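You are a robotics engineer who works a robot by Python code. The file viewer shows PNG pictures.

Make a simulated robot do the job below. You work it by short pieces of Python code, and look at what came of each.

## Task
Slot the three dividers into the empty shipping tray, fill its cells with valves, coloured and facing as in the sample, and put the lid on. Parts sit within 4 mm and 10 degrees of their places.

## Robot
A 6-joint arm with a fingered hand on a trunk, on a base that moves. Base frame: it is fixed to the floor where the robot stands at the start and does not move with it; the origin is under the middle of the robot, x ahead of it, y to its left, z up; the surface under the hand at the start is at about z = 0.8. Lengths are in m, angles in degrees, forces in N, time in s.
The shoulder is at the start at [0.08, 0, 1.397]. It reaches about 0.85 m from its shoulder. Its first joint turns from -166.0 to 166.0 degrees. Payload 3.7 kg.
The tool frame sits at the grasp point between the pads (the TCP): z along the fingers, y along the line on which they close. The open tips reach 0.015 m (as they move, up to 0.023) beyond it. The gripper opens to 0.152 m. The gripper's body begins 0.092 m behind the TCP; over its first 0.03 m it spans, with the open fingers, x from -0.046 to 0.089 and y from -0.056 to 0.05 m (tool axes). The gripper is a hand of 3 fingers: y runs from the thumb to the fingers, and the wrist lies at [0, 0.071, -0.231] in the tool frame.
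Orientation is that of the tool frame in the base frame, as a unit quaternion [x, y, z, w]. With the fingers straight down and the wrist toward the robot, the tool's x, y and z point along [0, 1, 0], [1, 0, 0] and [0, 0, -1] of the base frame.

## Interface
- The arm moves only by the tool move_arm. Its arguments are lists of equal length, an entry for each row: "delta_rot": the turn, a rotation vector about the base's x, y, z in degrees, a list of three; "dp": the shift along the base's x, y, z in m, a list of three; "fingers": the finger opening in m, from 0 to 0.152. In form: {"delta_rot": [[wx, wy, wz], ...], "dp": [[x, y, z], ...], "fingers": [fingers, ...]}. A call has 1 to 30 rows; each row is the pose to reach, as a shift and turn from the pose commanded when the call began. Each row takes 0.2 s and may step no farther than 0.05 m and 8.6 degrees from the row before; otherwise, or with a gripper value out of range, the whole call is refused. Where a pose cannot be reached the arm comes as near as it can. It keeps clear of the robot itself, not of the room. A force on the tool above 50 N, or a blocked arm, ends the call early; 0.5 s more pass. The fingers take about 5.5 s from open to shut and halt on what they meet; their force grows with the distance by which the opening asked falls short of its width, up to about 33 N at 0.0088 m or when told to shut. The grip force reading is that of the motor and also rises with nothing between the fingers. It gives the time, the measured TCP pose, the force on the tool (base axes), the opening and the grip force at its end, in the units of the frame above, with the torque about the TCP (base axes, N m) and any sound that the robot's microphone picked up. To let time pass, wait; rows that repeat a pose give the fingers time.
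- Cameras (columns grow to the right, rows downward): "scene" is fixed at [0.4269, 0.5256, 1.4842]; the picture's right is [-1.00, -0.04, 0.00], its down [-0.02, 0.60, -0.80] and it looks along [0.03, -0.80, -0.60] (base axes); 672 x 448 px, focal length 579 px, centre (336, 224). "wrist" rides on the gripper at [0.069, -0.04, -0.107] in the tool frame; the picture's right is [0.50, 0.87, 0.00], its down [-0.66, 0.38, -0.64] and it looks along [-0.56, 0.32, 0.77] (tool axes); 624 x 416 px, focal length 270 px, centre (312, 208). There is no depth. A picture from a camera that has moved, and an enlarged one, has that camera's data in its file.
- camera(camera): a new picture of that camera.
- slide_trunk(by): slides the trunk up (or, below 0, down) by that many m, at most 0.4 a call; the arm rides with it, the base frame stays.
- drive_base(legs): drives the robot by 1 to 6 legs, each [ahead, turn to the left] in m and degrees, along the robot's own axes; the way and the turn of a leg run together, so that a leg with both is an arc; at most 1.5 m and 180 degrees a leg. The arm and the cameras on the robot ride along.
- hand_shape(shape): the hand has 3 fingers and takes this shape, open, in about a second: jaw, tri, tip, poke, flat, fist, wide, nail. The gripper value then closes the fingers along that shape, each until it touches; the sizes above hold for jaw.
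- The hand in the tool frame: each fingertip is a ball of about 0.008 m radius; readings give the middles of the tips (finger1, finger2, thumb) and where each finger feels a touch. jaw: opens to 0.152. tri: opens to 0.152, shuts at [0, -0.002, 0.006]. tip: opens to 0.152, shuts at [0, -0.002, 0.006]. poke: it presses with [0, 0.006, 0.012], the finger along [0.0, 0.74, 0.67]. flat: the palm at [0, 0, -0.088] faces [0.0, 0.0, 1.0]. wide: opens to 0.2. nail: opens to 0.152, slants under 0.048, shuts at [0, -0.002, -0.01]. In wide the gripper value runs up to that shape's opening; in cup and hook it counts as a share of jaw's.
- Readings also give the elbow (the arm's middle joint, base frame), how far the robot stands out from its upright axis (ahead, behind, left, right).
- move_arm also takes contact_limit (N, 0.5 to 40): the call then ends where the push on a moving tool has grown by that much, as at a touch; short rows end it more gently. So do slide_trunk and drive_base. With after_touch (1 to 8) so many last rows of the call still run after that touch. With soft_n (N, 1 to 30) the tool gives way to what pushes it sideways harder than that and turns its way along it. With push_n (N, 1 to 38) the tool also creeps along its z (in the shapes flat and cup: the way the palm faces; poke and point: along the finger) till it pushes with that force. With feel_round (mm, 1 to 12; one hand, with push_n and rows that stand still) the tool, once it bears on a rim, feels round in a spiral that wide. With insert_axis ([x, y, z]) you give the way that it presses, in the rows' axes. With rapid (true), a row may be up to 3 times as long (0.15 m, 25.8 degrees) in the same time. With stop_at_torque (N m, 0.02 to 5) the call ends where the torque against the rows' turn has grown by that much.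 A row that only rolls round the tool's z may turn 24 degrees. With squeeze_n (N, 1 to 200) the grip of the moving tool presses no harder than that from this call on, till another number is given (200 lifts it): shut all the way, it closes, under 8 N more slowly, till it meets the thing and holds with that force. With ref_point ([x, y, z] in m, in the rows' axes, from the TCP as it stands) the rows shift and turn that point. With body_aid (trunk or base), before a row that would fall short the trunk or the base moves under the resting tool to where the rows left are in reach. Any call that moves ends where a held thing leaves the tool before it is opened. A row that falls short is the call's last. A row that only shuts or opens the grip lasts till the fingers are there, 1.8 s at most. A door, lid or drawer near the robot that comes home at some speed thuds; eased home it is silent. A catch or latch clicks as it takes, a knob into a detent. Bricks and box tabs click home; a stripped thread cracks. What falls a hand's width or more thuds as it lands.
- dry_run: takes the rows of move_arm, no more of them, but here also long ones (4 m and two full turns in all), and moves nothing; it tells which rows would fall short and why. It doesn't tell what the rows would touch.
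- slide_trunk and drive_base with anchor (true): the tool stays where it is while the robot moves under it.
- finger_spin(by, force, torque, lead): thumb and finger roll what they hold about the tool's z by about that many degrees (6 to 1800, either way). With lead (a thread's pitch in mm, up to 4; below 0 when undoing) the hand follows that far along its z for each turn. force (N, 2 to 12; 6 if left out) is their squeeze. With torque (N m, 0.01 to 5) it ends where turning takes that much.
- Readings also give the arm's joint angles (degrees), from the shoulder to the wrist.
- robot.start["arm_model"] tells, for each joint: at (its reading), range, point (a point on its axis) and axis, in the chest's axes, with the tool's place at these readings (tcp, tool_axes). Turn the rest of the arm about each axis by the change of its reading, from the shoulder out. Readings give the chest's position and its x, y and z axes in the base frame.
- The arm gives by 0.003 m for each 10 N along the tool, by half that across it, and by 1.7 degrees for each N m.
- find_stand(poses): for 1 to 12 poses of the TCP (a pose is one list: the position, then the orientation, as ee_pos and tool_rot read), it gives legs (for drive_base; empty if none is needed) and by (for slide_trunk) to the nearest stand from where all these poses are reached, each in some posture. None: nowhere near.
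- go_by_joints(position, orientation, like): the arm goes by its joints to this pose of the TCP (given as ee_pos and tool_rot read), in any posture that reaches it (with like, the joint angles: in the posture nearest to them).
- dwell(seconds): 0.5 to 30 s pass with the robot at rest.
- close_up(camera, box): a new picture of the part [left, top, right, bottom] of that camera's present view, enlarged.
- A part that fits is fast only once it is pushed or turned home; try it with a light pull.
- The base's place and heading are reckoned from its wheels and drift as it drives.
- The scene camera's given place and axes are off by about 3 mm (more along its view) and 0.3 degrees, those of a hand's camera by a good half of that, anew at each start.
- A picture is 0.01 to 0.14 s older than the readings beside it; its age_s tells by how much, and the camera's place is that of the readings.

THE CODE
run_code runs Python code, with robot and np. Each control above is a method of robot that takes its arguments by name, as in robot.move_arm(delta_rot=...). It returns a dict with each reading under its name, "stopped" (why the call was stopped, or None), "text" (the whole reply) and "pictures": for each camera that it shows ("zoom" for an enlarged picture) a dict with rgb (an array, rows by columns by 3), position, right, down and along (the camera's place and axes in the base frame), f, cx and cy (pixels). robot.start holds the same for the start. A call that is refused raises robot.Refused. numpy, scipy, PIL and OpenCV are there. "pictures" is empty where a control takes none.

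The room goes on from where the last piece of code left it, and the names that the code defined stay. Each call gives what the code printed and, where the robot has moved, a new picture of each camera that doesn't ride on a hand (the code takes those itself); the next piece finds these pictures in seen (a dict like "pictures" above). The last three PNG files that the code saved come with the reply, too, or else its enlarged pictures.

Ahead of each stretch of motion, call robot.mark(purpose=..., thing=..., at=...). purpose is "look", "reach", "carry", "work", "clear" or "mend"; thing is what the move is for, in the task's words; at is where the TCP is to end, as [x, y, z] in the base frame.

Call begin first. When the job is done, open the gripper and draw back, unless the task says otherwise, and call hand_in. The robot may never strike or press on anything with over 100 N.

Request:
begin()

```text
The code runs in /workdir/runs/start0.
time_s: 0.0
ee_pos: [0.3046, -0.4274, 0.9231]
tool_rot: [0.707, 0.707, -0.001, 0.0]
wrist_force: [0.3, 0.4, 0.2]
torque: [0.01, 0.0, -0.02]
grip_width: 0.1519
gripper_force: 0.0
shape: jaw
fingertips: [[0.0731, 0.0423, 0.0056], [-0.0729, 0.0427, 0.0067], [0.0004, -0.0839, 0.0065]]
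joint angles: [55.3, 42.5, 0.0, 51.8, -35.7, -115.0, -64.7]
elbow: [0.2259, -0.2117, 1.1709]
trunk travel left (down, up): [-0.757, 0.083]
robot x, y, heading: [0.0011, -0.0021, 0.1]
stands out: [0.436, 0.268, 0.304, 0.513]
chest position: [0.0012, 0.0007, 1.3962]
chest axes: [[1.0, 0.0, 0.0], [0.0, 1.0, 0.0001], [0.0, -0.0001, 1.0]]
at 0 s; pictures: scene
```

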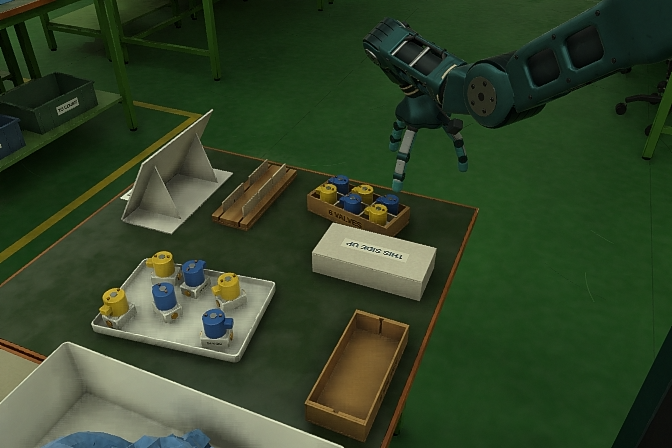

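```python
from PIL import Image
print(robot.start.keys())
print(robot.start['text'])
print(robot.start['arm_model'])
p=robot.start['pictures']['scene']
print({k:v for k,v in p.items() if k!='rgb'})
def save(p,name): Image.fromarray(p['rgb'].astype(np.uint8)).save(name)
r=robot.close_up(camera='scene',box=[295,160,425,247]); print(r['text']); Z1=r['pictures']['zoom']; save(Z1,'a.png')
print({k:v for k,v in Z1.items() if k!='rgb'},Z1['rgb'].shape)
r=robot.close_up(camera='scene',box=[190,145,320,232]); Z2=r['pictures']['zoom']; save(Z2,'b.png')
r=robot.camera(camera='wrist'); W0=r['pictures']['wrist']; save(W0,'c.png')
```

```text
dict_keys(['stopped', 'text', 'time_s', 'ee_pos', 'tool_rot', 'wrist_force', 'torque', 'grip_width', 'gripper_force', 'shape', 'fingertips', 'joint angles', 'elbow', 'trunk travel left (down, up)', 'robot x, y, heading', 'stands out', 'chest position', 'chest axes', 'pictures', 'arm_model'])
time_s: 0.0
ee_pos: [0.3046, -0.4274, 0.9231]
tool_rot: [0.707, 0.707, -0.001, 0.0]
wrist_force: [0.3, 0.4, 0.2]
torque: [0.01, 0.0, -0.02]
grip_width: 0.1519
gripper_force: 0.0
shape: jaw
fingertips: [[0.0731, 0.0423, 0.0056], [-0.0729, 0.0427, 0.0067], [0.0004, -0.0839, 0.0065]]
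joint angles: [55.3, 42.5, 0.0, 51.8, -35.7, -115.0, -64.7]
elbow: [0.2259, -0.2117, 1.1709]
trunk travel left (down, up): [-0.757, 0.083]
robot x, y, heading: [0.0011, -0.0021, 0.1]
stands out: [0.436, 0.268, 0.304, 0.513]
chest position: [0.0012, 0.0007, 1.3962]
chest axes: [[1.0, 0.0, 0.0], [0.0, 1.0, 0.0001], [0.0, -0.0001, 1.0]]
{'at': [55.28, 42.47, 0.0, 51.84, -35.66, -114.99, -64.74], 'range': [[-164.0, 164.0], [-66.0, 124.0], [0.0, 0.0], [2.0, 147.0], [-164.0, 164.0], [-115.0, 55.0], [-172.0, 172.0]], 'point': [[0.08, 0.0002, 0.0983], [0.08, 0.0002, 0.0001], [0.1194, -0.0566, -0.0755], [0.226, -0.2105, -0.228], [0.275, -0.2813, -0.2567], [0.3761, -0.4272, -0.2433], [0.3311, -0.4272, -0.2969]], 'axis': [[0.0, -0.0001, -1.0], [-0.822, -0.5695, 0.0001], [0.0, 0.0, 0.0], [-0.822, -0.5695, 0.0001], [0.5679, -0.8196, 0.0751], [-0.6928, -0.4267, 0.5814], [-0.6428, -0.0002, -0.7661]], 'slides': [False, False, False, False, False, False, False], 'tcp': [0.3054, -0.4272, -0.4739], 'tool_axes': [[-0.0001, 1.0, -0.0002], [1.0, 0.0001, 0.0], [0.0, -0.0002, -1.0]]}
{'position': array([0.4269, 0.5256, 1.4842]), 'right': array([-0.9993, -0.038 ,  0.    ]), 'down': array([-0.0227,  0.5965, -0.8023]), 'along': array([ 0.0304, -0.8017, -0.5969]), 'f': 579.0, 'cx': 336.0, 'cy': 224.0, 'age_s': 0.105}
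5.15 times; it has an f, cx and cy of its own
{'position': array([0.4269, 0.5256, 1.4842]), 'right': array([-0.9993, -0.038 ,  0.    ]), 'down': array([-0.0227,  0.5965, -0.8023]), 'along': array([ 0.0304, -0.8017, -0.5969]), 'f': 2981.4, 'cx': 212.4, 'cy': 329.6, 'age_s': 0.105} (448, 672, 3)
at 0 s; pictures: a.png, b.png, c.png
```

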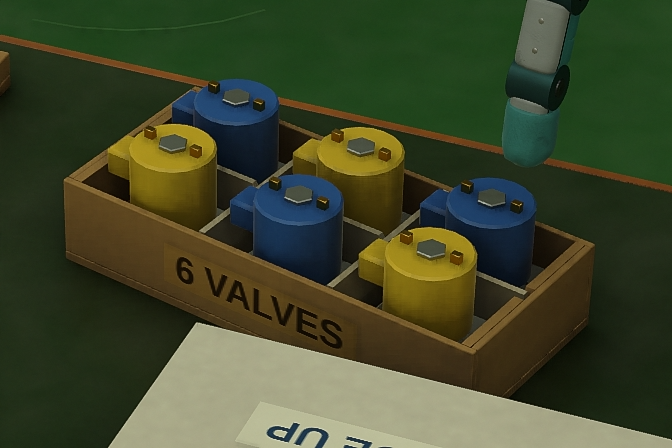

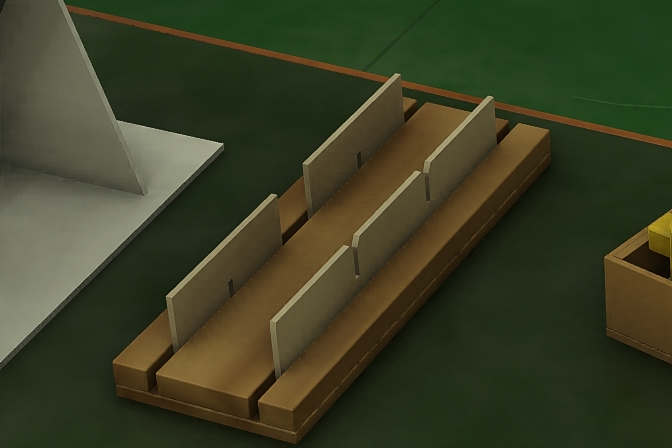

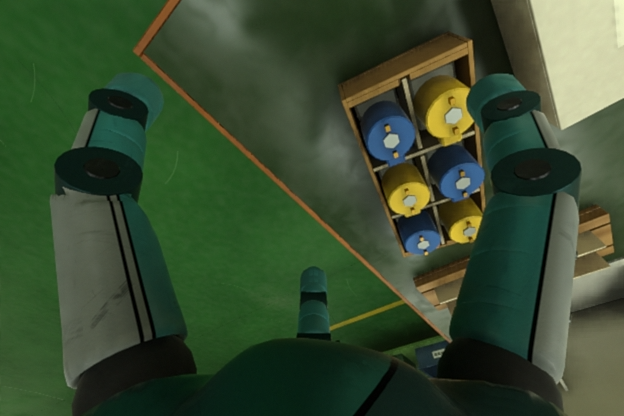

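```python
def zoom(box,name=None,cam='scene'):
    r=robot.close_up(camera=cam,box=[float(x) for x in box]); z=r['pictures']['zoom']
    if name: save(z,name)
    return z
Z3=zoom([255,302,465,442],'a.png')
Z4=zoom([85,240,280,370],'b.png')
Z5=zoom([305,215,440,305],'c.png')
for z in (Z2,Z3,Z4,Z5): print(z['f'],z['cx'],z['cy'])
print({k:v for k,v in W0.items() if k!='rgb'})
```

```text
2981.4 753.1 406.8
1852.7 259.2 -249.6
1995.3 865.0 -55.1
2882.0 154.3 44.8
{'position': array([ 0.2656, -0.3569,  1.0295]), 'right': array([8.655e-01, 5.010e-01, 1.000e-04]), 'down': array([ 0.3828, -0.6615,  0.6449]), 'along': array([ 0.3231, -0.5581, -0.7642]), 'f': 269.7, 'cx': 312.0, 'cy': 208.0, 'age_s': 0.081}
at 0 s; pictures: a.png, b.png, c.png
```

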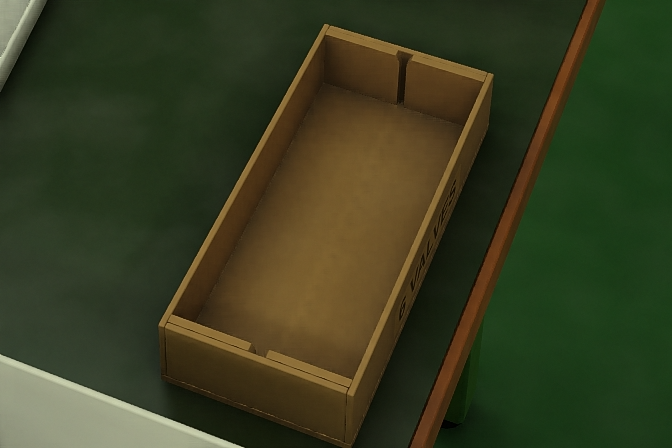

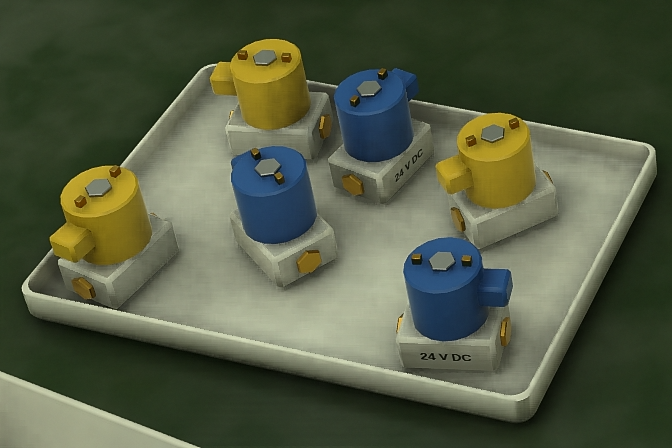

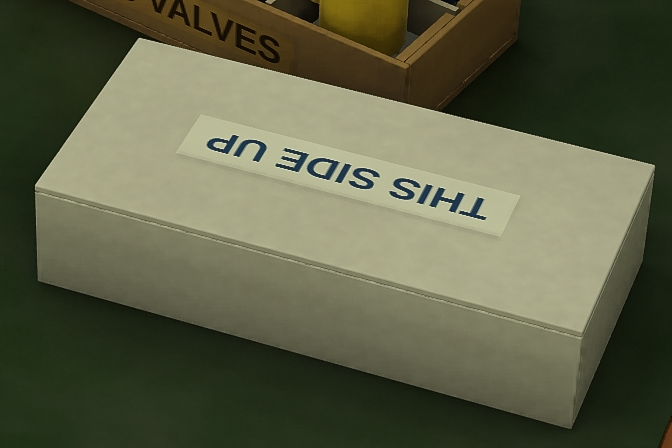

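```python
from scipy.spatial.transform import Rotation as Rot
from scipy.optimize import least_squares
import cv2
np.set_printoptions(precision=4,suppress=True,linewidth=160)
def ray(p,u,v):
    d=np.array(p['along'])+np.array(p['right'])*(u-p['cx'])/p['f']+np.array(p['down'])*(v-p['cy'])/p['f']
    return np.array(p['position']),d/np.linalg.norm(d)
def onz(p,u,v,z):
    o,d=ray(p,u,v); return o+d*(z-o[2])/d[2]
def proj(p,X):
    d=np.array(X)-p['position']; a=d@p['along']
    return np.stack([p['cx']+p['f']*(d@p['right'])/a,p['cy']+p['f']*(d@p['down'])/a],-1)
def tri(obs):
    A=np.zeros((3,3));b=np.zeros(3)
    for p,u,v in obs:
        o,d=ray(p,u,v);M=np.eye(3)-np.outer(d,d);A+=M;b+=M@o
    X=np.linalg.solve(A,b)
    return X,[np.round(proj(p,X)-[u,v],1) for p,u,v in obs]
WZ1=zoom([300,20,540,180],'a.png','wrist')
WZ2=zoom([330,130,540,270],'b.png','wrist')
WZ3=zoom([400,190,624,340],'c.png','wrist')
for z in (WZ1,WZ2,WZ3): print(z['f'],z['cx'],z['cy'],z['rgb'].shape)
```

```text
701.2 31.2 488.8 (416, 624, 3)
801.4 -53.5 231.8 (416, 624, 3)
747.9 -241.3 49.9 (416, 624, 3)
at 0 s; pictures: a.png, b.png, c.png
```

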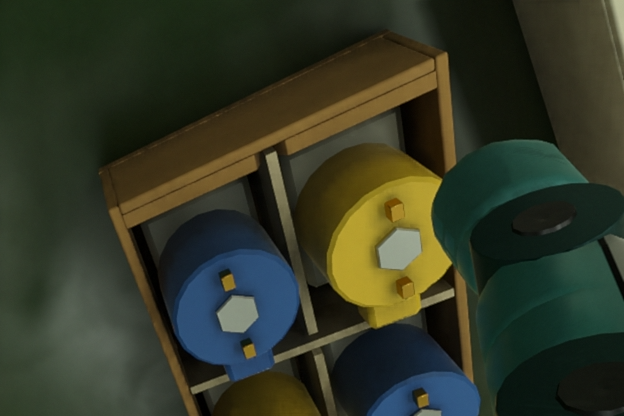

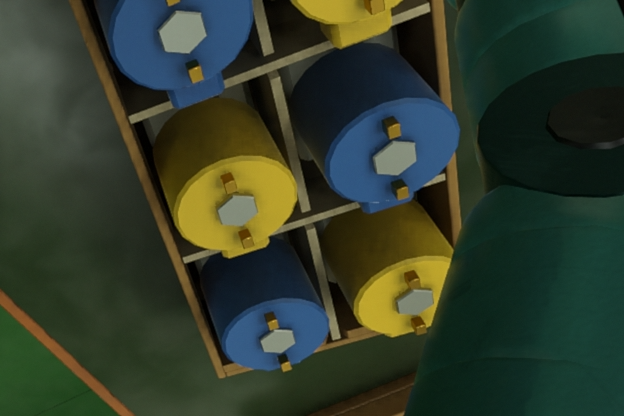

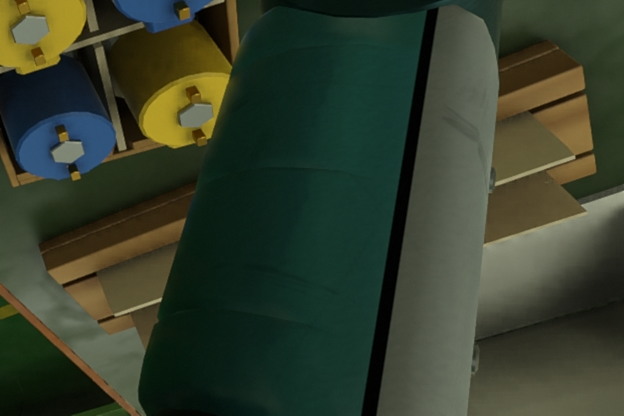

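```python
pairs={'Bnear':[(Z1,491,197),(WZ1,237,314)],'Ynear':[(Z1,431,248),(WZ1,399,248)],'Ymid':[(Z1,360,146),(WZ2,238,210)],'Bmid':[(Z1,299,194),(WZ2,395,158)],'Bfar':[(Z1,236,96),(WZ2,278,341)],'Yfar':[(Z1,173,143),(WZ2,415,301)],
'c_top_label':[(Z1,473,353),(WZ1,447,54)],'c_top_back':[(Z1,595,243),(WZ1,108,210)],'c_bot_back':[(Z1,588,322),(WZ1,99,171)],'c_top_farback':[(Z1,195,87),(WZ2,220,379)],
'long_top_far':[(Z2,492,97),(WZ3,116,314)],'long_top_near':[(Z2,274,321),(WZ3,574,158)]}
for k,v in pairs.items(): print(k,*tri(v))
for z in (0.78,0.79,0.80):
    print(z,[onz(Z3,*uv,z) for uv in [(164,381),(350,447),(488,128)]])
```

```text
Bnear [ 0.3568 -0.4035  0.8565] [array([2.4, 1.9]), array([1.8, 3.6])]
Ynear [ 0.38   -0.3693  0.8565] [array([2.4, 1.9]), array([1.8, 3.7])]
Ymid [ 0.406  -0.4371  0.856 ] [array([1.8, 2.1]), array([1.2, 3.5])]
Bmid [ 0.4291 -0.403   0.8563] [array([1.6, 1.9]), array([1.1, 3.1])]
Bfar [ 0.455 -0.471  0.856] [array([1.3, 2.3]), array([0.7, 3.2])]
Yfar [ 0.4782 -0.4367  0.8559] [array([1.3, 2.1]), array([0.8, 3. ])]
c_top_label [ 0.3652 -0.3324  0.8372] [array([1.6, 0.8]), array([1.2, 2.1])]
c_top_back [ 0.3165 -0.4025  0.8376] [array([2.6, 1.1]), array([2.1, 3.1])]
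c_bot_back [ 0.3167 -0.4026  0.8006] [array([1.7, 0.6]), array([1.2, 1.6])]
c_top_farback [ 0.4731 -0.5102  0.8357] [array([0.8, 1.4]), array([0.3, 1.7])]
long_top_far [ 0.5778 -0.555   0.8382] [array([0.7, 1.9]), array([0.2, 2. ])]
long_top_near [ 0.6421 -0.3877  0.8389] [array([0.6, 1.1]), array([0.6, 1.2])]
0.78 [array([0.4868, 0.0426, 0.78  ]), array([0.4057, 0.0716, 0.78  ]), array([ 0.3365, -0.1086,  0.78  ])]
0.79 [array([0.486 , 0.0494, 0.79  ]), array([0.406 , 0.0781, 0.79  ]), array([ 0.3378, -0.0996,  0.79  ])]
0.8 [array([0.4851, 0.0563, 0.8   ]), array([0.4063, 0.0845, 0.8   ]), array([ 0.3391, -0.0906,  0.8   ])]
at 0 s; pictures: none, as the robot has not moved
```

```python
def zc(cx,cy,name,w=112,cam='scene'):
    return zoom([cx-w/2,cy-w/3,cx+w/2,cy+w/3],name,cam)
R1=zc(240,205,'a.png',75)
R2=zc(270,178,'b.png',75)
T1=zc(383,325,'c.png',75)
```

```text
at 0 s; pictures: a.png, b.png, c.png
```

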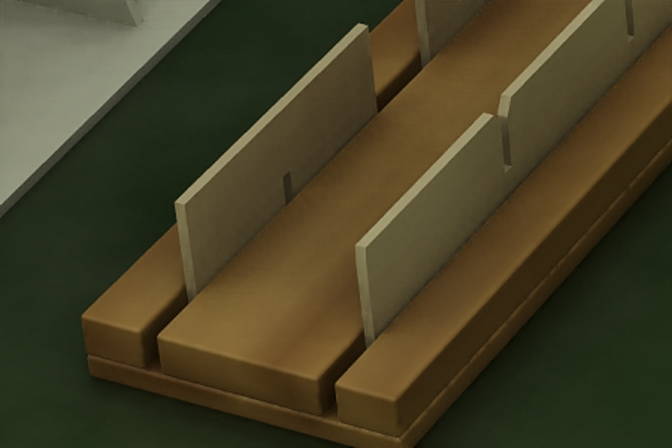

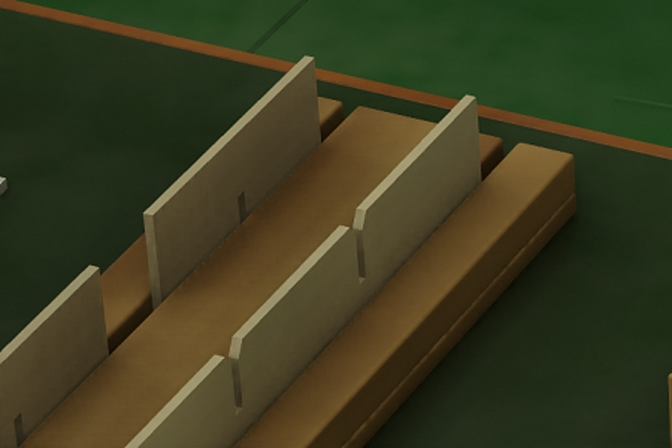

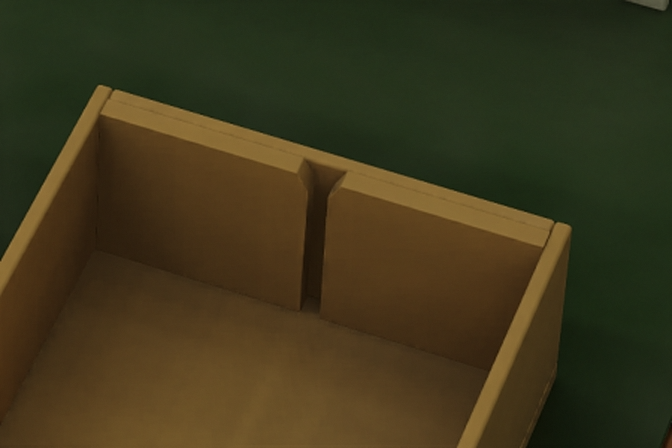

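```python
T2=zc(338,418,'a.png',75)
V1=zc(195,283,'b.png',112)
V2=zc(150,305,'c.png',112)
```

```text
at 0 s; pictures: a.png, b.png, c.png
```

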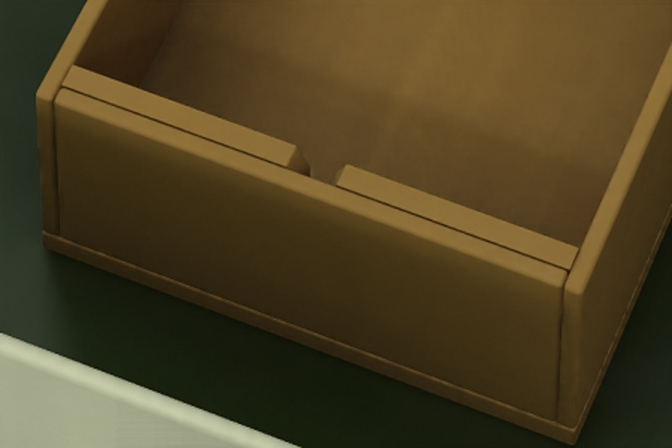

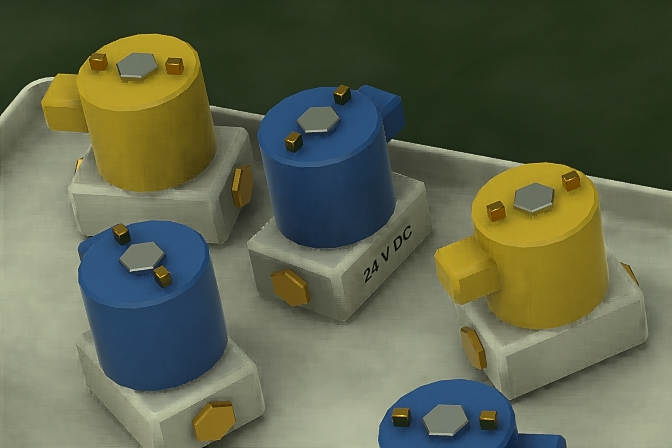

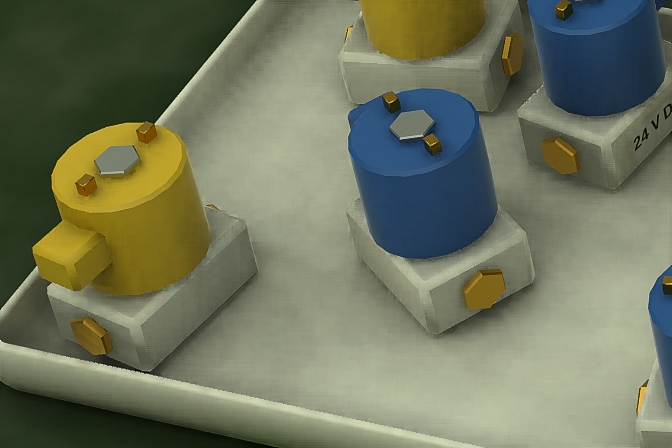

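```python
def Rz(a): return Rot.from_euler('z',a,degrees=True).as_matrix()
def fitbox(obs,x0,z0=0.8):
    # obs: (pic,u,v,(sx,sy,top)); x: cx,cy,yaw(long axis),L,W,H
    def P(x,s): return np.array([x[0],x[1],z0])+Rz(x[2])@np.array([s[0]*x[3]/2,s[1]*x[4]/2,s[2]*x[5]])
    f=lambda x: np.concatenate([(proj(p,P(x,s))-[u,v])*3000/p['f'] for p,u,v,s in obs])
    r=least_squares(f,x0,x_scale=[.01,.01,1,.01,.01,.01]); return r.x,np.round(r.fun,1)
trayobs=[(T1,99,84,(-1,-1,1)),(T1,572,225,(-1,1,1)),(T1,557,374,(-1,1,0)),(T2,36,96,(1,-1,1)),(T2,582,294,(1,1,1)),(T2,43,248,(1,-1,0)),(T2,577,446,(1,1,0))]
print('tray',*fitbox(trayobs,[.41,0,69,.19,.085,.037]))
lidobs=[(Z5,138,38,(1,-1,1)),(Z5,35,186,(1,1,1)),(Z5,38,281,(1,1,0)),(Z5,583,334,(-1,1,1)),(Z5,572,429,(-1,1,0)),(Z5,655,166,(-1,-1,1)),(Z5,644,258,(-1,-1,0))]
print('lid',*fitbox(lidobs,[.38,-.28,-25,.2,.09,.04]))
sobs=[(Z1,65,180,(1,1,1)),(Z1,473,353,(-1,1,1)),(Z1,595,243,(-1,-1,1)),(Z1,195,87,(1,-1,1)),(Z1,67,259,(1,1,0)),(Z1,588,322,(-1,-1,0))]
print('sample',*fitbox(sobs,[.42,-.42,-34,.19,.085,.037]))
rackobs=[(R1,81,316,(1,-1,1)),(R1,90,376,(1,-1,0)),(R1,396,402,(1,1,1)),(R2,574,152,(-1,1,1)),(R2,576,210,(-1,1,0))]
print('rack',*fitbox(rackobs,[.62,-.47,69,.2,.07,.015]))
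for z in (0.836,0.838):
  for n,(a,b) in {'long':((R1,361,246),(R2,471,96)),'s1':((R1,180,204),(R1,364,24)),'s2':((R2,149,213),(R2,310,56))}.items():
    A=onz(*a,z);B=onz(*b,z);d=A-B
    print(z,n,A,B,(A+B)/2,np.linalg.norm(d),np.degrees(np.arctan2(d[1],d[0])))
print('thick',onz(R1,356,245,.837)-onz(R1,367,247,.837))
print('notches',onz(R2,220,356,.837),onz(R2,238,337,.837),onz(R2,344,227,.837),onz(R2,362,209,.837))
print('groove',onz(T1,298,173,.837),onz(T1,341,186,.837),onz(T1,301,310,.803),onz(T1,320,316,.803),onz(T1,305,159,.837))
print('groove2',onz(T2,297,148,.837),onz(T2,345,165,.837))
```

```text
tray [ 0.4127 -0.0177 69.2944  0.1893  0.0861  0.0372] [-0.3 -0.4  0.4 -0.1 -0.4  0.3 -0.  -0.   0.7  0.6  0.5 -0.4 -0.9 -0.1]
lid [  0.3892  -0.2604 -20.264    0.1976   0.0945   0.0433] [ 0.8  0.3 -0.5  1.1 -0.5 -0.5  0.2 -0.8 -0.3 -0.3  0.9 -0.4 -0.6  0.8]
sample [  0.4194  -0.4209 -34.1383   0.1881   0.0856   0.0373] [-0.5  0.6  0.6  0.  -0.2 -0.   0.4 -0.6  0.2 -0.3 -0.6  0.2]
rack [ 0.6316 -0.479  69.322   0.2191  0.0795  0.0164] [-0.2  0.4  0.   0.3  0.  -0.8 -0.1  0.5  0.3 -0.3]
0.836 long [ 0.6437 -0.3921  0.836 ] [ 0.5793 -0.5609  0.836 ] [ 0.6115 -0.4765  0.836 ] 0.18065005255334093 69.12485914027766
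0.836 s1 [ 0.6862 -0.4066  0.836 ] [ 0.6579 -0.4812  0.836 ] [ 0.672  -0.4439  0.836 ] 0.07974029862068062 69.24864231151089
0.836 s2 [ 0.6491 -0.5046  0.836 ] [ 0.621  -0.5785  0.836 ] [ 0.6351 -0.5416  0.836 ] 0.0790704050031826 69.16744351996596
0.838 long [ 0.643  -0.3893  0.838 ] [ 0.5788 -0.5575  0.838 ] [ 0.6109 -0.4734  0.838 ] 0.18009266269665067 69.12485914027766
0.838 s1 [ 0.6854 -0.4037  0.838 ] [ 0.6572 -0.4781  0.838 ] [ 0.6713 -0.4409  0.838 ] 0.07949426252496733 69.24864231151082
0.838 s2 [ 0.6484 -0.5014  0.838 ] [ 0.6204 -0.5751  0.838 ] [ 0.6344 -0.5383  0.838 ] 0.07882643584241979 69.16744351996587
thick [ 0.0025 -0.0007  0.    ]
notches [ 0.6232 -0.4433  0.837 ] [ 0.6203 -0.4512  0.837 ] [ 0.6022 -0.4986  0.837 ] [ 0.599  -0.5067  0.837 ]
groove [ 0.3851 -0.1015  0.837 ] [ 0.3778 -0.0987  0.837 ] [ 0.383  -0.1015  0.803 ] [ 0.3797 -0.1002  0.803 ] [ 0.3838 -0.1048  0.837 ]
groove2 [0.4475 0.063  0.837 ] [0.4404 0.0656 0.837 ]
at 0 s; pictures: none, as the robot has not moved
```

```python
AM=robot.start['arm_model']; q0=np.array(AM['at']); JI=[0,1,3,4,5,6]
def fk(q,chest=np.array([0.0012,0.0007,1.3962]),pts=False):
    R=np.eye(3);t=np.zeros(3);P=[]
    for i in range(7):
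        p=np.array(AM['point'][i]);P.append(R@p+t+chest)
        if i==2: continue
        a=np.array(AM['axis'][i]);a/=np.linalg.norm(a)
        Ri=Rot.from_rotvec(a*np.radians(q[i]-q0[i])).as_matrix()
        t=R@(p-Ri@p)+t;R=R@Ri
    out=(R@np.array(AM['tcp'])+t+chest,R@np.array(AM['tool_axes']).T)
    return out+(P,) if pts else out
def RT(psi): return Rz(psi)@np.array([[0,1,0],[1,0,0],[0,0,-1.]]).T
lo=np.array([AM['range'][i][0] for i in JI]);hi=np.array([AM['range'][i][1] for i in JI])
def ik(p,R,qs,dz=0):
    ch=np.array([0.0012,0.0007,1.3962+dz])
    def f(x):
        q=np.zeros(7);q[JI]=x;P,Q=fk(q,ch)
        return np.r_[(P-p)*1000,Rot.from_matrix(Q@R.T).as_rotvec()*200]
    r=least_squares(f,np.clip(np.array(qs)[JI],lo+.01,hi-.01),bounds=(lo,hi),max_nfev=40)
    q=np.zeros(7);q[JI]=r.x;return q,np.linalg.norm(r.fun)
import time
for name,p in {'tray':[.4127,-.0177,.85],'rack':[.64,-.48,.835]}.items():
    print(name)
    for sg in (1,-1):
        q=q0.copy()
        for psi in range(0,sg*271,sg*30):
            q,e=ik(np.array(p),RT(psi),q); print(psi,np.round(q),round(e,1))
```

```text
tray
0 [   3.   47.    0.   15.   -2. -115.   -3.] 62.1
30 [  -2.   41.    0.   26.  -19. -115.  -29.] 66.0
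60 [  -5.   10.    0.   89.  -36. -115.  -67.] 20.1
90 [  -9.    6.    0.   96.  -41. -105.  -91.] 0.0
120 [  -8.    0.    0.  103.  -37.  -87. -115.] 0.0
150 [  -4.   -4.    0.  108.  -22.  -70. -145.] 0.0
180 [  -2.   -7.    0.  110.   -8.  -63. -172.] 24.5
210 [ -17.  -13.    0.  109.  -20.  -51. -172.] 102.1
240 [ -30.  -23.    0.  106.  -36.  -32. -172.] 168.0
270 [ -27.  -29.    0.   94.  -63.   -4. -172.] 220.6
0 [   3.   47.    0.   15.   -2. -115.   -3.] 62.1
-30 [   8.   44.    0.   21.   15. -115.   23.] 65.0
-60 [  11.   10.    0.   87.   33. -115.   62.] 30.5
-90 [  15.    8.    0.   94.   41. -108.   86.] 0.0
-120 [ 15.   1.   0. 102.  38. -91. 110.] 0.0
-150 [ 11.  -4.   0. 107.  26. -73. 138.] 0.0
-180 [  6.  -6.   0. 110.   6. -64. 172.] 7.2
-210 [ 20. -11.   0. 110.  17. -55. 172.] 86.3
-240 [ 34. -21.   0. 107.  33. -36. 172.] 155.2
-270 [ 41. -29.   0. 100.  53. -16. 172.] 210.5
rack
0 [ 38.  57.   0.  13. -24. -72. -30.] 173.4
30 [ 37.  56.   0.  13. -38. -62. -50.] 159.2
60 [ 37.  55.   0.  13. -48. -48. -69.] 141.6
90 [ 38.  54.   0.  13. -53. -33. -90.] 124.9
120 [  39.   54.    0.   13.  -40.  -17. -126.] 114.0
150 [  42.   54.    0.   13. -152.   14.  -36.] 112.5
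180 [  43.   54.    0.   14. -128.   28.  -82.] 121.0
210 [  44.   55.    0.   14. -130.   44. -106.] 136.5
240 [  44.   57.    0.   11. -138.   55. -126.] 154.6
270 [  42.   60.    0.    2. -150.   55. -147.] 175.2
0 [ 38.  57.   0.  13. -24. -72. -30.] 173.4
-30 [ 40.  58.   0.  13.  -6. -77.  -8.] 180.8
-60 [ 42.  58.   0.  13.  12. -76.  14.] 179.5
-90 [ 44.  57.   0.  14.  28. -69.  35.] 169.9
-120 [ 44.  56.   0.  14.  41. -58.  55.] 154.3
-150 [ 44.  55.   0.  14.  50. -44.  74.] 136.5
-180 [ 43.  54.   0.  14.  52. -28.  98.] 121.0
-210 [ 41.  54.   0.  14.  27. -14. 145.] 112.6
-240 [ 39.  54.   0.  14. 140.  17.  54.] 114.0
-270 [ 38.  54.   0.  14. 127.  33.  90.] 124.9
at 0 s; pictures: none, as the robot has not moved
```

```python
# valves: hex centre, pin on lug side, other pin
vs={'Y1':(V1,(137,65),(98,59),(175,63)),'B1':(V1,(319,119),(343,91),(293,137)),'Y2':(V1,(534,196),(496,207),(571,177)),'B2':(V1,(142,256),(121,230),(163,273)),'B3':(V1,(446,419),(489,416),(401,413)),'Y3':(V2,(117,160),(85,181),(146,128))}
for k,(p,c,a,b) in vs.items():
    C=onz(p,*c,.856);A=onz(p,*a,.858);B=onz(p,*b,.858);d=A-B
    print(k,C,(A+B)/2,round(np.degrees(np.arctan2(d[1],d[0])),1),np.linalg.norm(d))
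print('diam',np.linalg.norm(onz(V1,78,262,.854)-onz(V1,210,262,.854)))
for dz in (-0.15,-0.22,-0.3,-0.36):
  for name,p in {'tray':[.4127,-.0177,.85],'rack':[.635,-.54,.835],'rackup':[.635,-.54,.92],'valve':[.68,-.15,.85],'valvefar':[.78,-.1,.85],'lid':[.389,-.26,.83]}.items():
    ok=[]
    for sg in (1,-1):
        q=np.array([20,20,0,80,-sg*40,-80,-sg*90.]);q,e=ik(np.array(p),RT(sg*90),q,dz);qm=q.copy();o=[]
        for rng in (range(90,271,15),range(90,-91,-15)):
            q=qm.copy()
            for psi in rng:
                q,e=ik(np.array(p),RT(sg*psi),q,dz)
                if e>0.5: break
                o.append(sg*psi)
        ok.append((min(o),max(o)) if o else None)
    print(dz,name,ok,np.round(qm))
```

```text
Y1 [ 0.7496 -0.215   0.856 ] [ 0.7492 -0.2144  0.858 ] -2.4 0.022146858810765422
B1 [ 0.6928 -0.1939  0.856 ] [ 0.6927 -0.1938  0.858 ] -114.9 0.02181812796273789
Y2 [ 0.6275 -0.1647  0.856 ] [ 0.6273 -0.1641  0.858 ] 35.4 0.021921306474430084
B2 [ 0.7264 -0.1374  0.856 ] [ 0.726 -0.137  0.858] -45.5 0.02232662583148809
B3 [ 0.634  -0.0815  0.856 ] [ 0.6339 -0.0811  0.858 ] 179.5 0.02215162922881181
Y3 [ 0.7993 -0.1209  0.856 ] [ 0.7992 -0.121   0.858 ] 66.1 0.022140744199474212
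diam 0.03483489304137024
-0.15 tray [None, None] [  14.    7.    0.  122.   48. -115.  108.]
-0.15 rack [None, None] [ 47.  69.   0.  14.  26. -81.  38.]
-0.15 rackup [None, None] [ 48.  76.   0.  14.  26. -88.  41.]
-0.15 valve [None, None] [ 20.  69.   0.  14.  37. -90.  67.]
-0.15 valvefar [None, None] [ 13.  69.   0.  14.  39. -76.  68.]
-0.15 lid [(75, 120), None] [  45.   19.    0.   95.   38. -115.   71.]
-0.22 tray [None, None] [  17.   10.    0.  130.   57. -115.  118.]
-0.22 rack [None, None] [ 47.  75.   0.  14.  26. -87.  40.]
-0.22 rackup [None, None] [ 48.  82.   0.  14.  27. -94.  43.]
-0.22 valve [None, None] [ 20.  75.   0.  14.  38. -97.  71.]
-0.22 valvefar [None, None] [ 13.  75.   0.  14.  38. -82.  73.]
-0.22 lid [(90, 120), None] [  47.   17.    0.  109.   47. -115.   81.]
-0.3 tray [None, None] [  26.   23.    0.  132.   82. -115.  140.]
-0.3 rack [None, None] [ 48.  81.   0.  14.  27. -94.  43.]
-0.3 rackup [None, None] [ 48.  88.   0.  14.  28. -99.  46.]
-0.3 valve [(90, 150), None] [  20.   83.    0.   14.   39. -104.   76.]
-0.3 valvefar [None, None] [ 14.  82.   0.  14.  39. -89.  77.]
-0.3 lid [None, None] [  54.   25.    0.  114.   71. -115.  102.]
-0.36 tray [None, None] [  31.   37.    0.  134.  102. -115.  161.]
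-0.36 rack [None, None] [ 48.  86.   0.  14.  28. -98.  45.]
-0.36 rackup [None, None] [  48.   93.    0.   14.   29. -102.   48.]
-0.36 valve [(90, 90), None] [  20.   88.    0.   14.   40. -108.   80.]
-0.36 valvefar [None, None] [ 14.  88.   0.  14.  39. -93.  80.]
-0.36 lid [None, None] [  60.   36.    0.  115.   94. -115.  125.]
at 0 s; pictures: none, as the robot has not moved
```

```python
S0=robot.start['pictures']['scene']
def bright(p,name,g=0.6):
    Image.fromarray((255*(p['rgb']/255.)**g).astype(np.uint8)).save(name)
z=zoom([312,208,672,448]);bright(z,'a.png')
z=zoom([0,0,330,220]);bright(z,'b.png')
Image.fromarray(cv2.resize((255*(W0['rgb']/255.)**.7).astype(np.uint8),None,fx=1.6,fy=1.6)).save('c.png')
for uv in [(478,209),(388,447),(210,146),(0,283),(140,170)]: print(uv,onz(S0,*uv,.8))
print('leg foot',onz(S0,398,434,0))
def quat(psi): return [float(x) for x in Rot.from_matrix(RT(psi)).as_quat()]
poses=[[.4127,-.0177,.85]+quat(159.3),[.611,-.475,.835]+quat(159.3),[.635,-.54,.835]+quat(159.3),[.8,-.12,.85]+quat(140),[.389,-.26,.83]+quat(-110)]
print(robot.find_stand(poses=poses)['text'])
print(robot.find_stand(poses=poses[:3])['text'])
```

```text
(478, 209) [ 0.1726 -0.4559  0.8   ]
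(388, 447) [0.3755 0.091  0.8   ]
(210, 146) [ 0.7781 -0.6974  0.8   ]
(0, 283) [ 1.0399 -0.1991  0.8   ]
(140, 170) [ 0.9128 -0.5811  0.8   ]
leg foot [ 0.2851 -0.4597  0.    ]
legs: None
by: None
legs: [[0.0, -90.0], [0.375, 0.0], [0.0, 60.0]]
by: -0.2
at 0 s; pictures: scene, a.png, b.png, c.png
```

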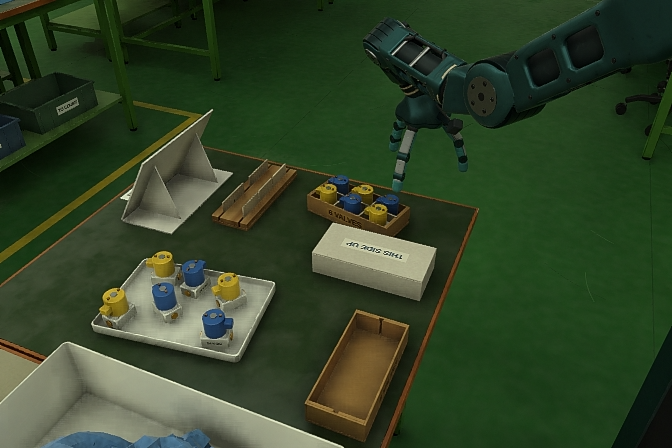

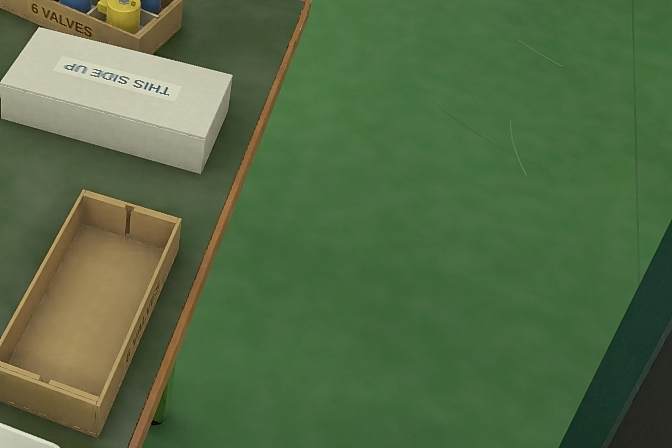

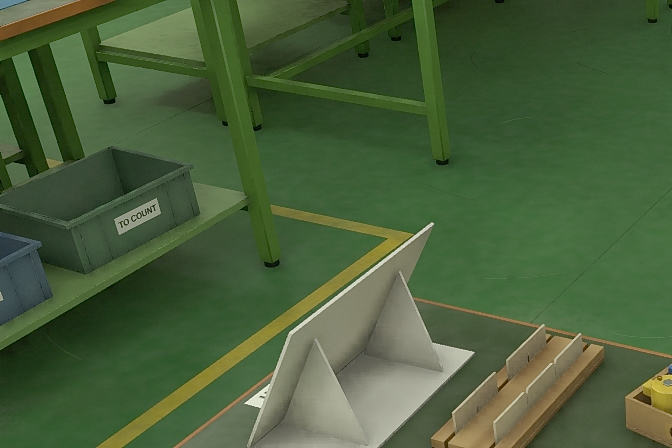

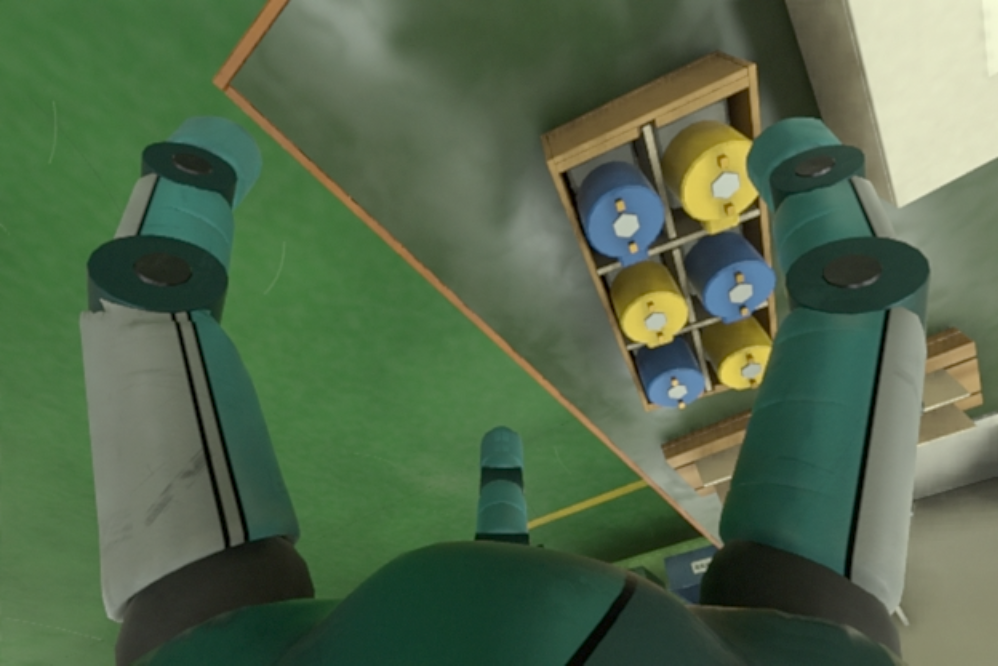

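```python
P=[np.array(p) for p in AM['point']];A=[np.array(a) for a in AM['axis']]
print('upper',np.linalg.norm(P[3]-P[1]),'fore',np.linalg.norm(P[5]-P[3]),'wrist in tool',np.array(AM['tool_axes'])@(P[5]-AM['tcp']),'ax7 in tool',np.array(AM['tool_axes'])@A[6])
# analytic planar feasibility
L1=np.linalg.norm(P[3]-P[1]);L2=np.linalg.norm(P[5]-P[3])
el=lambda v: np.degrees(np.arctan2(v[2],np.hypot(v[0],v[1])))
e1,e2,e5=el(P[3]-P[1]),el(P[5]-P[3]),el(A[4]);print(e1,e2,e5)
WT=np.array(AM['tool_axes'])@(P[5]-AM['tcp']);A7=np.array(AM['tool_axes'])@A[6]
print('bend at start',np.degrees(np.arccos(A[4]@A[6])))
def feas(p,R,sh,m=2):
    w=np.array(p)+R@WT-sh;d=np.linalg.norm(w)
    c=(d*d-L1*L1-L2*L2)/(2*L1*L2)
    if abs(c)>0.985: return False
    b=np.degrees(np.arccos(c));q4=q0[3]+b-(e2-e1)
    a1=el(w)-np.degrees(np.arctan2(L2*np.sin(np.radians(b)),L1+L2*c));q2=q0[1]+a1-e1
    a5=np.radians(a1+b+e5-e2);az=np.arctan2(w[1],w[0])
    f=np.array([np.cos(a5)*np.cos(az),np.cos(a5)*np.sin(az),np.sin(a5)])
    bend=np.degrees(np.arccos(f@(R@A7)))
    return q4<147-m and -66<q2<124 and bend<115-m
for z in (0.845,0.92):
  print('z',z,'min |rel yaw| by r=0.2..0.66')
  for dz in (0.08,0.04,0,-0.05,-0.1,-0.15,-0.2,-0.25,-0.3):
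    row=[]
    for r in np.arange(0.2,0.67,0.03):
        ok=[s for s in range(0,181,5) if feas([r,0,z],RT(s),np.array([0,0,1.396+dz]))]
        row.append('%3d-%3d'%(min(ok),max(ok)) if ok else '   -   ')
    print('%5.2f'%dz,' '.join(row))
print(np.arange(0.2,0.67,0.03))
for ps in ([[.8,-.12,.85]+quat(140)],[[.8,-.12,.85]+quat(70)],[[.8,-.12,.85]+quat(140),[.635,-.54,.835]+quat(159.3)],[[.8,-.12,.85]+quat(140),[.635,-.54,.835]+quat(159.3),[.4127,-.0177,.85]+quat(159.3)]):
    print(robot.find_stand(poses=ps)['text'])
```

```text
upper 0.3431327731359976 fore 0.2640511124763537 wrist in tool [-0.0001  0.0707 -0.2306] ax7 in tool [ 0.     -0.6428  0.7661]
-41.66370527181642 -3.3217686362251313 4.307195553920087
bend at start 114.98723349663486
z 0.845 min |rel yaw| by r=0.2..0.66
 0.08  60-180  60-180  55-180  50-180  45-180  15-180   0-180  60-180  85-180 110-180 135-180    -       -       -       -       -   
 0.04  75-180  75-180  75-180  70-180  65-180  60-180  50-180   0-180  55-180  85-180 110-180 135-180    -       -       -       -   
 0.00  90-180  90-180  85-180  85-180  80-180  75-180  70-180  65-180  40-180  60-180  85-180 110-180 135-180    -       -       -   
-0.05 105-180 100-180 100-180 100-180  95-180  90-180  90-180  85-180  75-180  65-180  60-180  85-180 110-180 140-180    -       -   
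-0.10 120-155 115-180 115-180 110-180 110-180 105-180 100-180  95-180  90-180  85-180  70-180  70-180  95-180 120-180 150-180    -   
-0.15    -       -    130-155 130-180 125-180 120-180 115-180 110-180 105-180 100-180  90-180  75-180  80-180 105-180 130-180 175-180
code11:18: RuntimeWarning: invalid value encountered in arccos
  bend=np.degrees(np.arccos(f@(R@A7)))
-0.20    -       -       -       -    155-180 145-180 135-180 130-180 120-180 110-180 105-180  95-180  70-180  95-180 120-180 150-180
-0.25    -       -       -       -       -       -       -    170-180 145-180 130-180 115-180 105-180  90-180  85-180 110-180 140-180
-0.30    -       -       -       -       -       -       -       -       -    170-180 135-180 120-180 105-180  85-180 110-180 135-180
z 0.92 min |rel yaw| by r=0.2..0.66
 0.08  90-180  85-180  85-180  80-180  80-180  75-180  70-180  60-180  10-180  60-180  90-180 115-180 140-180    -       -       -   
 0.04 100-180 100-180  95-180  95-180  90-180  90-180  85-180  80-180  70-180  30-180  70-180  95-180 120-180 150-180    -       -   
 0.00 110-180 110-180 105-180 105-180 100-180 100-180  95-180  90-180  85-180  75-180  45-180  75-180 100-180 125-180 165-180    -   
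-0.05    -    125-150 120-180 120-180 115-180 115-180 110-180 105-180 100-180  90-180  80-180  60-180  85-180 110-180 135-180    -   
-0.10    -       -       -    140-180 135-180 130-180 125-180 120-180 110-180 105-180  95-180  85-180  75-180 100-180 125-180 155-180
-0.15    -       -       -       -       -       -    155-180 140-180 130-180 120-180 110-180 100-180  85-180  90-180 115-180 145-180
-0.20    -       -       -       -       -       -       -       -       -    140-180 125-180 110-180 100-180  85-180 110-180 135-180
-0.25    -       -       -       -       -       -       -       -       -       -    150-180 125-180 110-180  85-180 110-180 135-180
-0.30    -       -       -       -       -       -       -       -       -       -       -    150-180 120-180  95-180 110-180 135-180
[0.2  0.23 0.26 0.29 0.32 0.35 0.38 0.41 0.44 0.47 0.5  0.53 0.56 0.59 0.62 0.65]
legs: [[0.15, 0.0]]
by: -0.3
legs: None
by: None
legs: None
by: None
legs: None
by: None
at 0 s; pictures: scene
```

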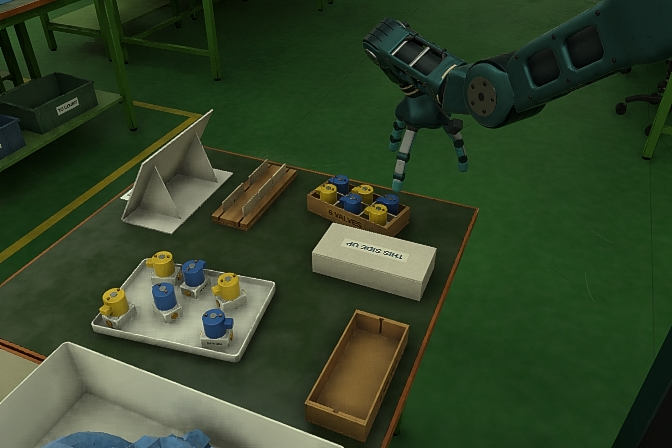

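```python
nv=np.array([np.cos(np.radians(-20.6)),np.sin(np.radians(-20.6))]);tv=np.array([-nv[1],nv[0]])
def endof(legs):
    x=np.zeros(2);h=0
    for a,t in legs:
        t=np.radians(t)
        c=a if abs(t)<1e-6 else 2*a/t*np.sin(t/2)
        x=x+c*np.array([np.cos(h+t/2),np.sin(h+t/2)]);h+=t
    return x,round(np.degrees(h)),round(x@nv,3),round(x@tv,3)
t0=time.time()
for p,psis in (([.8,-.12,.85],(165,120,105,90)),([.75,-.215,.85],(140,100,80,65)),([.672,-.444,.835],(159.3,100,70,55)),([.635,-.54,.835],(159.3,90,60)),([.611,-.475,.835],(159.3,-20.7))):
  for s in psis:
    r=robot.find_stand(poses=[p+quat(s)])
    print(p,s,r['legs'],r['by'],endof(r['legs']) if isinstance(r['legs'],list) else '',round(time.time()-t0))
```

```text
[0.8, -0.12, 0.85] 165 [[0.15, 0.0], [0.0, -30.0]] -0.2 (array([0.15, 0.  ]), -30, np.float64(0.14), np.float64(0.053)) 1
[0.8, -0.12, 0.85] 120 [[0.15, 0.0]] -0.3 (array([0.15, 0.  ]), 0, np.float64(0.14), np.float64(0.053)) 1
[0.8, -0.12, 0.85] 105 [[0.15, 0.0]] -0.3 (array([0.15, 0.  ]), 0, np.float64(0.14), np.float64(0.053)) 2
[0.8, -0.12, 0.85] 90 [[0.15, 0.0]] -0.3 (array([0.15, 0.  ]), 0, np.float64(0.14), np.float64(0.053)) 3
[0.75, -0.215, 0.85] 140 [[0.15, 0.0]] -0.3 (array([0.15, 0.  ]), 0, np.float64(0.14), np.float64(0.053)) 3
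[0.75, -0.215, 0.85] 100 [[0.15, 0.0]] -0.3 (array([0.15, 0.  ]), 0, np.float64(0.14), np.float64(0.053)) 4
[0.75, -0.215, 0.85] 80 [[0.15, 0.0]] -0.3 (array([0.15, 0.  ]), 0, np.float64(0.14), np.float64(0.053)) 5
[0.75, -0.215, 0.85] 65 None None  5
[0.672, -0.444, 0.835] 159.3 [[0.0, -63.4], [0.1677, 0.0], [0.0, 63.4]] -0.3 (array([ 0.0751, -0.1499]), 0, np.float64(0.123), np.float64(-0.114)) 6
[0.672, -0.444, 0.835] 100 [[0.0, -63.4], [0.1677, 0.0], [0.0, 63.4]] -0.3 (array([ 0.0751, -0.1499]), 0, np.float64(0.123), np.float64(-0.114)) 7
[0.672, -0.444, 0.835] 70 None None  7
[0.672, -0.444, 0.835] 55 None None  8
[0.635, -0.54, 0.835] 159.3 [[0.0, -78.7], [0.7649, 0.0], [0.0, 78.7]] -0.1 (array([ 0.1499, -0.7501]), 0, np.float64(0.404), np.float64(-0.649)) 8
[0.635, -0.54, 0.835] 90 [[0.0, -63.4], [0.1677, 0.0], [0.0, 48.4]] -0.3 (array([ 0.0751, -0.1499]), -15, np.float64(0.123), np.float64(-0.114)) 9
[0.635, -0.54, 0.835] 60 None None  10
[0.611, -0.475, 0.835] 159.3 [[0.0, -63.4], [0.1677, 0.0], [0.0, 63.4]] -0.3 (array([ 0.0751, -0.1499]), 0, np.float64(0.123), np.float64(-0.114)) 10
[0.611, -0.475, 0.835] -20.7 [[0.0, -63.4], [1.0062, 0.0], [0.0, 63.4]] -0.1 (array([ 0.4505, -0.8997]), 0, np.float64(0.738), np.float64(-0.684)) 11
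at 0 s; pictures: scene
```

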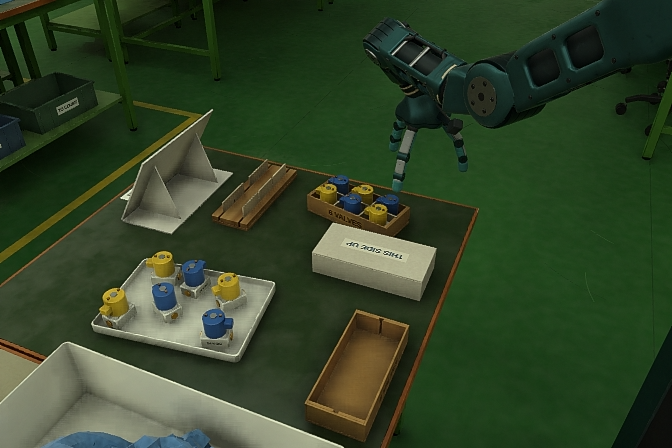

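```python
def rv(a,d): return Rot.from_rotvec(np.array(a)/np.linalg.norm(a)*np.radians(d)).as_matrix()
R00=np.array(AM['tool_axes']).T
Rzero=rv(A[4],-q0[4])@rv(A[5],-q0[5])@rv(A[6],-q0[6])@R00
fx=A[4]/np.linalg.norm(A[4]);fy=rv(A[4],-q0[4])@A[5];fy-=fx*(fx@fy);fy/=np.linalg.norm(fy);FB=np.c_[fx,fy,np.cross(fx,fy)]
az0=np.degrees(np.arctan2(*(P[5]-P[1])[1::-1]))
AX=[a.copy() for a in A];E1,E2=e1,e2
def rod(a,d):
    return cv2.Rodrigues(a/np.linalg.norm(a)*np.radians(d))[0]
def aik(p,R,sh):
    # q1 is given for heading 0
    w=np.array(p)+R@WT-sh;d=np.linalg.norm(w)
    c=(d*d-L1*L1-L2*L2)/(2*L1*L2)
    if abs(c)>1: return None
    b=np.degrees(np.arccos(c));q=np.zeros(7);q[3]=q0[3]+b-(E2-E1)
    a1=el(w)-np.degrees(np.arctan2(L2*np.sin(np.radians(b)),L1+L2*c));q[1]=q0[1]+a1-E1
    q[0]=q0[0]-(np.degrees(np.arctan2(w[1],w[0]))-az0)
    Ra=rod(AX[0],q[0]-q0[0])@rod(AX[1],q[1]-q0[1]+q[3]-q0[3])
    M=FB.T@Ra.T@R@Rzero.T@FB
    q[5]=-np.degrees(np.arccos(np.clip(M[0,0],-1,1)))
    q[4]=np.degrees(np.arctan2(-M[1,0],M[2,0]));q[6]=np.degrees(np.arctan2(-M[0,1],-M[0,2]))
    return q
def margin(q):
    if q is None: return -99
    return min(q[3]-26,147-q[3],q[5]+115,172-abs(q[6]),164-abs(q[4]),q[1]+66)
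print(aik([.4127,-.0177,.85],RT(120),np.array([.0812,.0009,1.3963])),aik([.4127,-.0177,.85],RT(-150),np.array([.0812,.0009,1.3963])))
DZ=np.round(np.arange(-0.22,0.081,0.01),2)
def dzr(xy,psi,zs,shxy):
    ok=[];qq=None
    for dz in DZ:
        qs=[aik([xy[0],xy[1],z],RT(psi),np.r_[shxy,1.3963+dz]) for z in zs]
        if min(margin(q) for q in qs)>1: ok.append(dz);qq=qs[0]
    return (float(min(ok)),float(max(ok)),round(qq[6])) if ok else None
VAL={'Y1':(.7494,-.2147,-2.4),'B1':(.6928,-.1939,-114.9),'Y2':(.6274,-.1644,35.4),'B2':(.7262,-.1372,-45.5),'B3':(.634,-.0813,179.5),'Y3':(.7993,-.1209,66.1)}
TC=np.array([.4127,-.0177])
CELL={(c,r):TC+nv*0.02065*(1 if c=='f' else -1)+tv*0.0594*(1-r) for c in 'nf' for r in range(3)}
COL={('n',0):'Y',('n',1):'B',('n',2):'Y',('f',0):'B',('f',1):'Y',('f',2):'B'}
for h in (-30,-35,-40):
    d=0.135/np.cos(np.radians(h+20.6))+0.08;shxy=d*np.array([np.cos(np.radians(h)),np.sin(np.radians(h))])
    print('H',h,shxy@nv,shxy@tv)
    for nme,xy in (('long',(.611,-.475)),('s1',(.672,-.443)),('s2',(.635,-.54))):
        print(nme,[(s,dzr(xy,s-20.7,(.822,.85),shxy)) for s in (120,180,240)])
    print('tray',[(s,dzr(TC,s-20.7,(.825,.868),shxy)) for s in (120,180,240,300,150,210,270,330)])
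    print('lid',[(s,dzr((.389,-.26),s-20.7,(.83,.89),shxy)) for s in (90,150,210,270)])
```

```text
[  -8.2007    0.2289    0.      102.9432  -36.7104  -86.6797 -115.0941] [ 11.2743  -3.7082   0.     107.2502  26.3075 -73.1154 137.9159]
H -30 0.21392577292855755 -0.03541518205310831
long [(120, (-0.22, -0.02, -117)), (180, (-0.22, 0.0, 141)), (240, (-0.22, -0.11, 89))]
s1 [(120, (-0.22, -0.08, -115)), (180, (-0.22, -0.04, 155)), (240, (-0.22, -0.16, 96))]
s2 [(120, (-0.22, -0.14, -129)), (180, (-0.22, -0.12, 145)), (240, None)]
tray [(120, (0.05, 0.08, -62)), (180, (-0.13, 0.08, -110)), (240, (-0.11, 0.08, 144)), (300, (-0.04, 0.08, 81)), (150, (-0.06, 0.08, -84)), (210, (-0.11, 0.08, -153)), (270, (-0.13, 0.08, 105)), (330, (0.06, 0.08, 59))]
lid [(90, (-0.04, 0.08, -85)), (150, (-0.09, 0.08, -152)), (210, (-0.11, 0.08, 108)), (270, (0.08, 0.08, 61))]
H -35 0.2124866528902905 -0.054557299622831484
long [(120, (-0.22, -0.02, -116)), (180, (-0.22, 0.01, 143)), (240, (-0.22, -0.09, 88))]
s1 [(120, (-0.22, -0.08, -113)), (180, (-0.22, -0.04, 159)), (240, (-0.22, -0.15, 98))]
s2 [(120, (-0.22, -0.13, -127)), (180, (-0.22, -0.1, 146)), (240, None)]
tray [(120, (0.05, 0.08, -61)), (180, (-0.14, 0.08, -108)), (240, (-0.12, 0.08, 151)), (300, (-0.06, 0.08, 84)), (150, (-0.05, 0.08, -83)), (210, (-0.12, 0.08, -148)), (270, (-0.14, 0.08, 109)), (330, (0.05, 0.08, 62))]
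lid [(90, (-0.02, 0.08, -81)), (150, (-0.09, 0.08, -144)), (210, (-0.11, 0.08, 112)), (270, (0.07, 0.08, 64))]
H -40 0.21045781263580812 -0.0741138952397408
long [(120, (-0.22, -0.02, -114)), (180, (-0.22, 0.01, 148)), (240, (-0.22, -0.08, 90))]
s1 [(120, (-0.22, -0.08, -111)), (180, (-0.22, -0.03, 161)), (240, (-0.22, -0.13, 97))]
s2 [(120, (-0.22, -0.12, -124)), (180, (-0.22, -0.09, 149)), (240, None)]
tray [(120, (0.06, 0.08, -59)), (180, (-0.13, 0.08, -106)), (240, (-0.14, 0.08, 156)), (300, (-0.07, 0.08, 86)), (150, (-0.05, 0.08, -81)), (210, (-0.14, 0.08, -145)), (270, (-0.15, 0.08, 113)), (330, (0.04, 0.08, 64))]
lid [(90, (0.0, 0.08, -78)), (150, (-0.09, 0.08, -137)), (210, (-0.11, 0.08, 117)), (270, (0.05, 0.08, 67))]
at 0 s; pictures: none, as the robot has not moved
```

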